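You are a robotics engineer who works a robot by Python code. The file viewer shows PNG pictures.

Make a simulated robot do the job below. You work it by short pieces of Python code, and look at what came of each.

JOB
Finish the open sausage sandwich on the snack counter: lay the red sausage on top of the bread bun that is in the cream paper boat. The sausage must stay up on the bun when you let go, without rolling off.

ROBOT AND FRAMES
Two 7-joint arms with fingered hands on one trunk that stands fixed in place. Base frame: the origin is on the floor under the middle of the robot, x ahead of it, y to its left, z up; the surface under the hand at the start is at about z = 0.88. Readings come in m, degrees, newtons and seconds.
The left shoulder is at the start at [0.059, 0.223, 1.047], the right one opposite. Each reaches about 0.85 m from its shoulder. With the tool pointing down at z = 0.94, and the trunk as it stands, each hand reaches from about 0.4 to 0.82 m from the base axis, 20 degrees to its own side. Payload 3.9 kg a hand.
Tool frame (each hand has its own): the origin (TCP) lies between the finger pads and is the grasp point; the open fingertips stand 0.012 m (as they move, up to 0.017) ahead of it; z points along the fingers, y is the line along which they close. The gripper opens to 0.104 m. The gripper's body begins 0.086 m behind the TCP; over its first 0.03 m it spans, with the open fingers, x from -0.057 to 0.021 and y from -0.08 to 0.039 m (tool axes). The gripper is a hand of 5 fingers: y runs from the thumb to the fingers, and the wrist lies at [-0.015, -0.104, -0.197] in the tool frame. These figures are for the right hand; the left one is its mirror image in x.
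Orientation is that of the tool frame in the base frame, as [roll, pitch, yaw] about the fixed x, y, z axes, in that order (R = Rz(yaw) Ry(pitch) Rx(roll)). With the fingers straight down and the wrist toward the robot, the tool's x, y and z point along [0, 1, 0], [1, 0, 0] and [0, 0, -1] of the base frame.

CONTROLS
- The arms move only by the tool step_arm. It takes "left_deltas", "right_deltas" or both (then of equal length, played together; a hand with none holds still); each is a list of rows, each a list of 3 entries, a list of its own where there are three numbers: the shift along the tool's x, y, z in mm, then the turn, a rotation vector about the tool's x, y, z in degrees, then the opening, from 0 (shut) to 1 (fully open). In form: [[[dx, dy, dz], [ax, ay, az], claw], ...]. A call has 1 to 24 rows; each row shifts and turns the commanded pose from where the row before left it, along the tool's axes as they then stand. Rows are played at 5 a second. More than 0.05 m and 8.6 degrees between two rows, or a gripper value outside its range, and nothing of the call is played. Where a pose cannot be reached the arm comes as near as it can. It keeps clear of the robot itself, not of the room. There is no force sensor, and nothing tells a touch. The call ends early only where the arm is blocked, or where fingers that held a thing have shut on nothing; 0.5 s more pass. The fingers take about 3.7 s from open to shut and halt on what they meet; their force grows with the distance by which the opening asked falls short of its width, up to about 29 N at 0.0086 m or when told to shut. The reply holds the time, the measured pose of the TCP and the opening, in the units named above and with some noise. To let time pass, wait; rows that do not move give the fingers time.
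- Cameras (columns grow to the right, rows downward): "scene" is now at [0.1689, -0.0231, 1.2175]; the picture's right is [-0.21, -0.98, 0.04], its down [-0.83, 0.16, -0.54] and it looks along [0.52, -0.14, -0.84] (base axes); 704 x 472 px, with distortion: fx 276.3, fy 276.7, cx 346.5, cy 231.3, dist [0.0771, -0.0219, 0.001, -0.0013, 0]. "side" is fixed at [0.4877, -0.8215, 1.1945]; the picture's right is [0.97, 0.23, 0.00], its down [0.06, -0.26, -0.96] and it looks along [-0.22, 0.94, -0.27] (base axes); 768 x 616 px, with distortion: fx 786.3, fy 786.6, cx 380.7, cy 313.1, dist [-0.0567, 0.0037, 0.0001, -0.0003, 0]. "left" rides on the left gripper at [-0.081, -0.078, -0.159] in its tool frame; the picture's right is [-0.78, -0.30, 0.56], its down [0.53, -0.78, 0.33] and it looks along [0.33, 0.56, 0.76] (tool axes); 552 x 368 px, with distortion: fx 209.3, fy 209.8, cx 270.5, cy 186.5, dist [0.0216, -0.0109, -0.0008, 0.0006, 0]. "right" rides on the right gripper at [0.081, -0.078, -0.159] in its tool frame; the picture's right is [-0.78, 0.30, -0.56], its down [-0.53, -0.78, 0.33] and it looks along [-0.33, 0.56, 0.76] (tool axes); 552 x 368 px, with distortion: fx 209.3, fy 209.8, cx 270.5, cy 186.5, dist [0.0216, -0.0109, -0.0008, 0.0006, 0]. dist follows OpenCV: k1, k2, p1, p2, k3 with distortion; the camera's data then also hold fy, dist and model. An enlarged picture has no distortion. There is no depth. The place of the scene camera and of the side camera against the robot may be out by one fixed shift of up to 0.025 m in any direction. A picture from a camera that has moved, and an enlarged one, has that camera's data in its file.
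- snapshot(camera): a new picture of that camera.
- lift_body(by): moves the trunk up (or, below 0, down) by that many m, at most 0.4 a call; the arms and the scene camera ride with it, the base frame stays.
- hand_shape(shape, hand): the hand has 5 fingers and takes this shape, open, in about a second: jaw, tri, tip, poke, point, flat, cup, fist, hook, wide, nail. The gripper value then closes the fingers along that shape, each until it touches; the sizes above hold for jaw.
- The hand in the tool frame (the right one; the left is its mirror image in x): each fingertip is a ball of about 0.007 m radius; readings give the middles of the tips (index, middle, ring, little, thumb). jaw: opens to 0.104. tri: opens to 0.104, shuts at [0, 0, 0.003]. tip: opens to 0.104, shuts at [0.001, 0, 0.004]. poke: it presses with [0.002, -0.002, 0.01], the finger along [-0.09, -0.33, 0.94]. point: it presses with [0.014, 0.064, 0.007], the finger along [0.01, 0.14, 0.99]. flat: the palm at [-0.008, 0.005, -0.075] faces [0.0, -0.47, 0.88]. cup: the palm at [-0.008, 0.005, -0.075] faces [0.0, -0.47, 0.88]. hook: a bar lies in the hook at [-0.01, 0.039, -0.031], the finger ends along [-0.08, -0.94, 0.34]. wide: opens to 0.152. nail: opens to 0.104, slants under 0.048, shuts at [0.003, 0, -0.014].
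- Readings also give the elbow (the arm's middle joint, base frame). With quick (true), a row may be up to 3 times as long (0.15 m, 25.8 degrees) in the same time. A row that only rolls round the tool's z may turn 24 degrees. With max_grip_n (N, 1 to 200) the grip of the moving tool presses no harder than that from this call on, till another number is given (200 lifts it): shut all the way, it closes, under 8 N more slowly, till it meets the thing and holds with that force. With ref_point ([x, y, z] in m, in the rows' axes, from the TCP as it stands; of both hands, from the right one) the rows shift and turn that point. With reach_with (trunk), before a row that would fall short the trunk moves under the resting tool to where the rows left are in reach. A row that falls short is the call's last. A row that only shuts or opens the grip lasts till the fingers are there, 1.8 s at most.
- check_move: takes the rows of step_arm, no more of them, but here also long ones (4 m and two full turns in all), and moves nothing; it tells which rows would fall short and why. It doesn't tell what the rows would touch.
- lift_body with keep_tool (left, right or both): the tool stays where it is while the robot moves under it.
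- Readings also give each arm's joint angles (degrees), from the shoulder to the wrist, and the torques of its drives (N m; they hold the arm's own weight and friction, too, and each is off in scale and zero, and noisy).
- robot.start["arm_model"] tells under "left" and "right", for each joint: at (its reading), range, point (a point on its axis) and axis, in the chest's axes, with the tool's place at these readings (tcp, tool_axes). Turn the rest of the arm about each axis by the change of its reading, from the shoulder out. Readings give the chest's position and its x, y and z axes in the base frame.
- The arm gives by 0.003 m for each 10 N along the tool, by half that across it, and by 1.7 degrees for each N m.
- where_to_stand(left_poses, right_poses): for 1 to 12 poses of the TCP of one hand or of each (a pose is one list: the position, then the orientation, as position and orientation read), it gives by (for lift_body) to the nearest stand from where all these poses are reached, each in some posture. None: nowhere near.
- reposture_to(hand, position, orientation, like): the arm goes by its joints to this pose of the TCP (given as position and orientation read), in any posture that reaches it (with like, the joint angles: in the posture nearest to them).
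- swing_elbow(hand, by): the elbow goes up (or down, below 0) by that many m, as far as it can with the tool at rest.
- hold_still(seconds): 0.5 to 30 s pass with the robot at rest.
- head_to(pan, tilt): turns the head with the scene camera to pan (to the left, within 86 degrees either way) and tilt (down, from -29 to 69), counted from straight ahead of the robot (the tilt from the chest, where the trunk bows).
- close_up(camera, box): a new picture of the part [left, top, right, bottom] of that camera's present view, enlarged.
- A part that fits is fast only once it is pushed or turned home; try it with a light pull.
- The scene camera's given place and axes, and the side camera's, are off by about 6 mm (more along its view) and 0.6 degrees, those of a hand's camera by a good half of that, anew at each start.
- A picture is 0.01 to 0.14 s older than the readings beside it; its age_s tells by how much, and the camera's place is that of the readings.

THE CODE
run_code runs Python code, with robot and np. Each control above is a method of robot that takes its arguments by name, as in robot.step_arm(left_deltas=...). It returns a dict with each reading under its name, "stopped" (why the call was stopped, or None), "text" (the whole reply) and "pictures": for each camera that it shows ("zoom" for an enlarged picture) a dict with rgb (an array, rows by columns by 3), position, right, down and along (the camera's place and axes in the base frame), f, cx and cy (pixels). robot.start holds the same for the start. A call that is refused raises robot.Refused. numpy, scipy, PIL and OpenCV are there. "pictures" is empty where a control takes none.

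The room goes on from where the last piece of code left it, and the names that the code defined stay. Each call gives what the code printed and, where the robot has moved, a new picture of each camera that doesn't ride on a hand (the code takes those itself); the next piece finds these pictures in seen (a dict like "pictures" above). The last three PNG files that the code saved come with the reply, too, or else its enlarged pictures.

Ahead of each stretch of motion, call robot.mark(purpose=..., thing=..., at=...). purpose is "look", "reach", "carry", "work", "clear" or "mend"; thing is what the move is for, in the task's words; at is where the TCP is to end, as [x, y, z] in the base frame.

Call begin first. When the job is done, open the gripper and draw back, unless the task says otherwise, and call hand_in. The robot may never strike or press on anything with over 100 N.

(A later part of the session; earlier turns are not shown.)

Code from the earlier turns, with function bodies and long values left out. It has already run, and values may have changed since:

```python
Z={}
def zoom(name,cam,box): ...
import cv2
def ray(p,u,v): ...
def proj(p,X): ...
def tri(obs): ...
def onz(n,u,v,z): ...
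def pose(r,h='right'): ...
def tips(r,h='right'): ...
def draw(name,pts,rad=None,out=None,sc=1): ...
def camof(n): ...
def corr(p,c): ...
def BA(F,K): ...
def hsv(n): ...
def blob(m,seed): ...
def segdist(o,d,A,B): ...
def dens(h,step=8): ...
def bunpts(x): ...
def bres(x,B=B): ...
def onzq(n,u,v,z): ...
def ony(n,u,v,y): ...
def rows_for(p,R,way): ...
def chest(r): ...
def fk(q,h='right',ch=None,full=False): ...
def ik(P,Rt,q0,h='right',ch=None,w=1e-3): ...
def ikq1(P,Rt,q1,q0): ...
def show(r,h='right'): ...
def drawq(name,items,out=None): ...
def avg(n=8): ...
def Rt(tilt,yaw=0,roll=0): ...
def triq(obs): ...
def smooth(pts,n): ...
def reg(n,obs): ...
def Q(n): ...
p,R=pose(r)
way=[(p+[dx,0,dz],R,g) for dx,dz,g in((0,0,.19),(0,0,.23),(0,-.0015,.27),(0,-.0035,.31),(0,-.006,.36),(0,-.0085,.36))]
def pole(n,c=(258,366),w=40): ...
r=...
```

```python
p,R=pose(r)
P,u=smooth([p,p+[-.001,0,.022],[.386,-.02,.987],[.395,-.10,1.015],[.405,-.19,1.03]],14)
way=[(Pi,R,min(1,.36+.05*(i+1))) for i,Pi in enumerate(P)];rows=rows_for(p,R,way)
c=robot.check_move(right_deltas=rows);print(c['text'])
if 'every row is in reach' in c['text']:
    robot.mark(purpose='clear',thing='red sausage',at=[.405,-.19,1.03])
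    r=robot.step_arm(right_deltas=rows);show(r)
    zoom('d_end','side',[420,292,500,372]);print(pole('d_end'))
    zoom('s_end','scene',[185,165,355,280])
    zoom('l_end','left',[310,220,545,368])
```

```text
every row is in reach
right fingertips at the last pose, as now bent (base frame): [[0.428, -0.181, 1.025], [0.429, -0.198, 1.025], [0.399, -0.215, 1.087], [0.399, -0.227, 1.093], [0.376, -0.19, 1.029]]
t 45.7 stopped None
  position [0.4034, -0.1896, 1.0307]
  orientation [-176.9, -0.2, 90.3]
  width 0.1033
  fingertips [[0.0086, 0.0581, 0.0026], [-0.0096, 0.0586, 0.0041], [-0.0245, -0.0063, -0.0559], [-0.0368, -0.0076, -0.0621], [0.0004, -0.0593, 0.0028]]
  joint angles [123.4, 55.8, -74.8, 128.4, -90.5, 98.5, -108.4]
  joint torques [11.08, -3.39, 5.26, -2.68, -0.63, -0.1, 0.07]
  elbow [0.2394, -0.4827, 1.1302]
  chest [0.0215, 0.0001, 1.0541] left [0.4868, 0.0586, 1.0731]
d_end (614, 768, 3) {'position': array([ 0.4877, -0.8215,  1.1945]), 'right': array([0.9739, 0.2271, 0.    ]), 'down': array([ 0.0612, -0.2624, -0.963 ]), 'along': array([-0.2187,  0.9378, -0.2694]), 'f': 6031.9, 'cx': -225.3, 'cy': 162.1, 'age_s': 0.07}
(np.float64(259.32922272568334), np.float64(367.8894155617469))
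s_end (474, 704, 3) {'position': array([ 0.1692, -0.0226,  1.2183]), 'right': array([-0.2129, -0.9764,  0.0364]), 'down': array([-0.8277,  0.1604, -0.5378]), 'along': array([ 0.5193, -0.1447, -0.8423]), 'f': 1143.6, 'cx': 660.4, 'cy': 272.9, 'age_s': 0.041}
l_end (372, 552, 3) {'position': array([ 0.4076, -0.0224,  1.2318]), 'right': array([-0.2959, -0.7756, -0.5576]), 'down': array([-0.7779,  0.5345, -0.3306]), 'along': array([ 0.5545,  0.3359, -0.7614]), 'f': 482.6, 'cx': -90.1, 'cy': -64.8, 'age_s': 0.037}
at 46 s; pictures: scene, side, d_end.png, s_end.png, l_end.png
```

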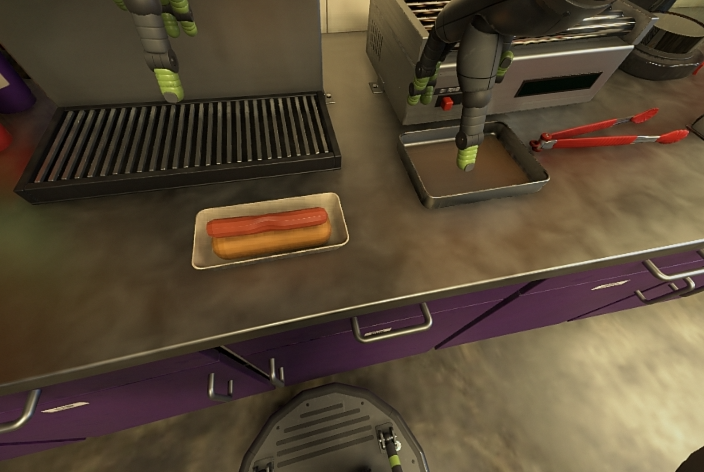

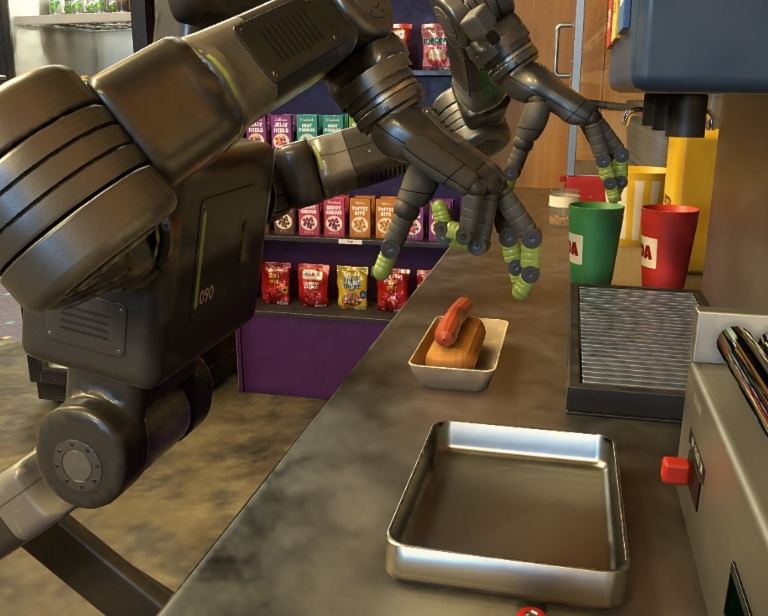

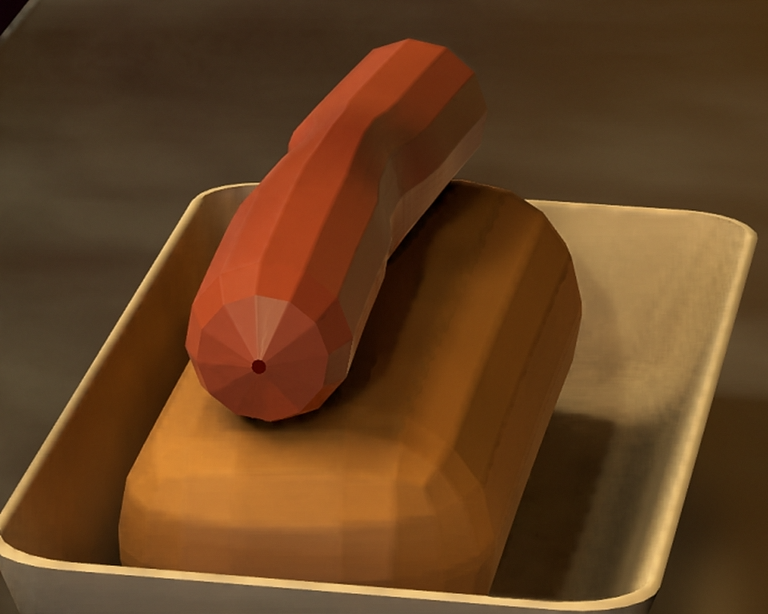

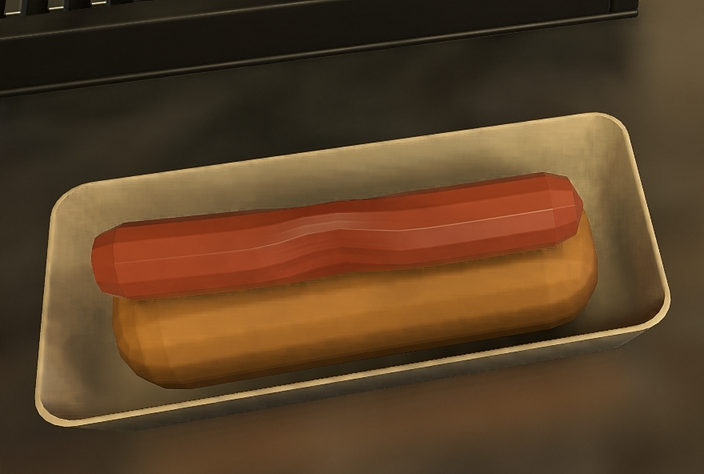

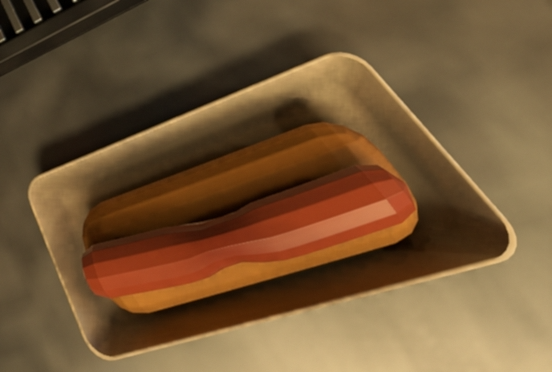

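Request:
hand_in()

```text
Handed in.
```

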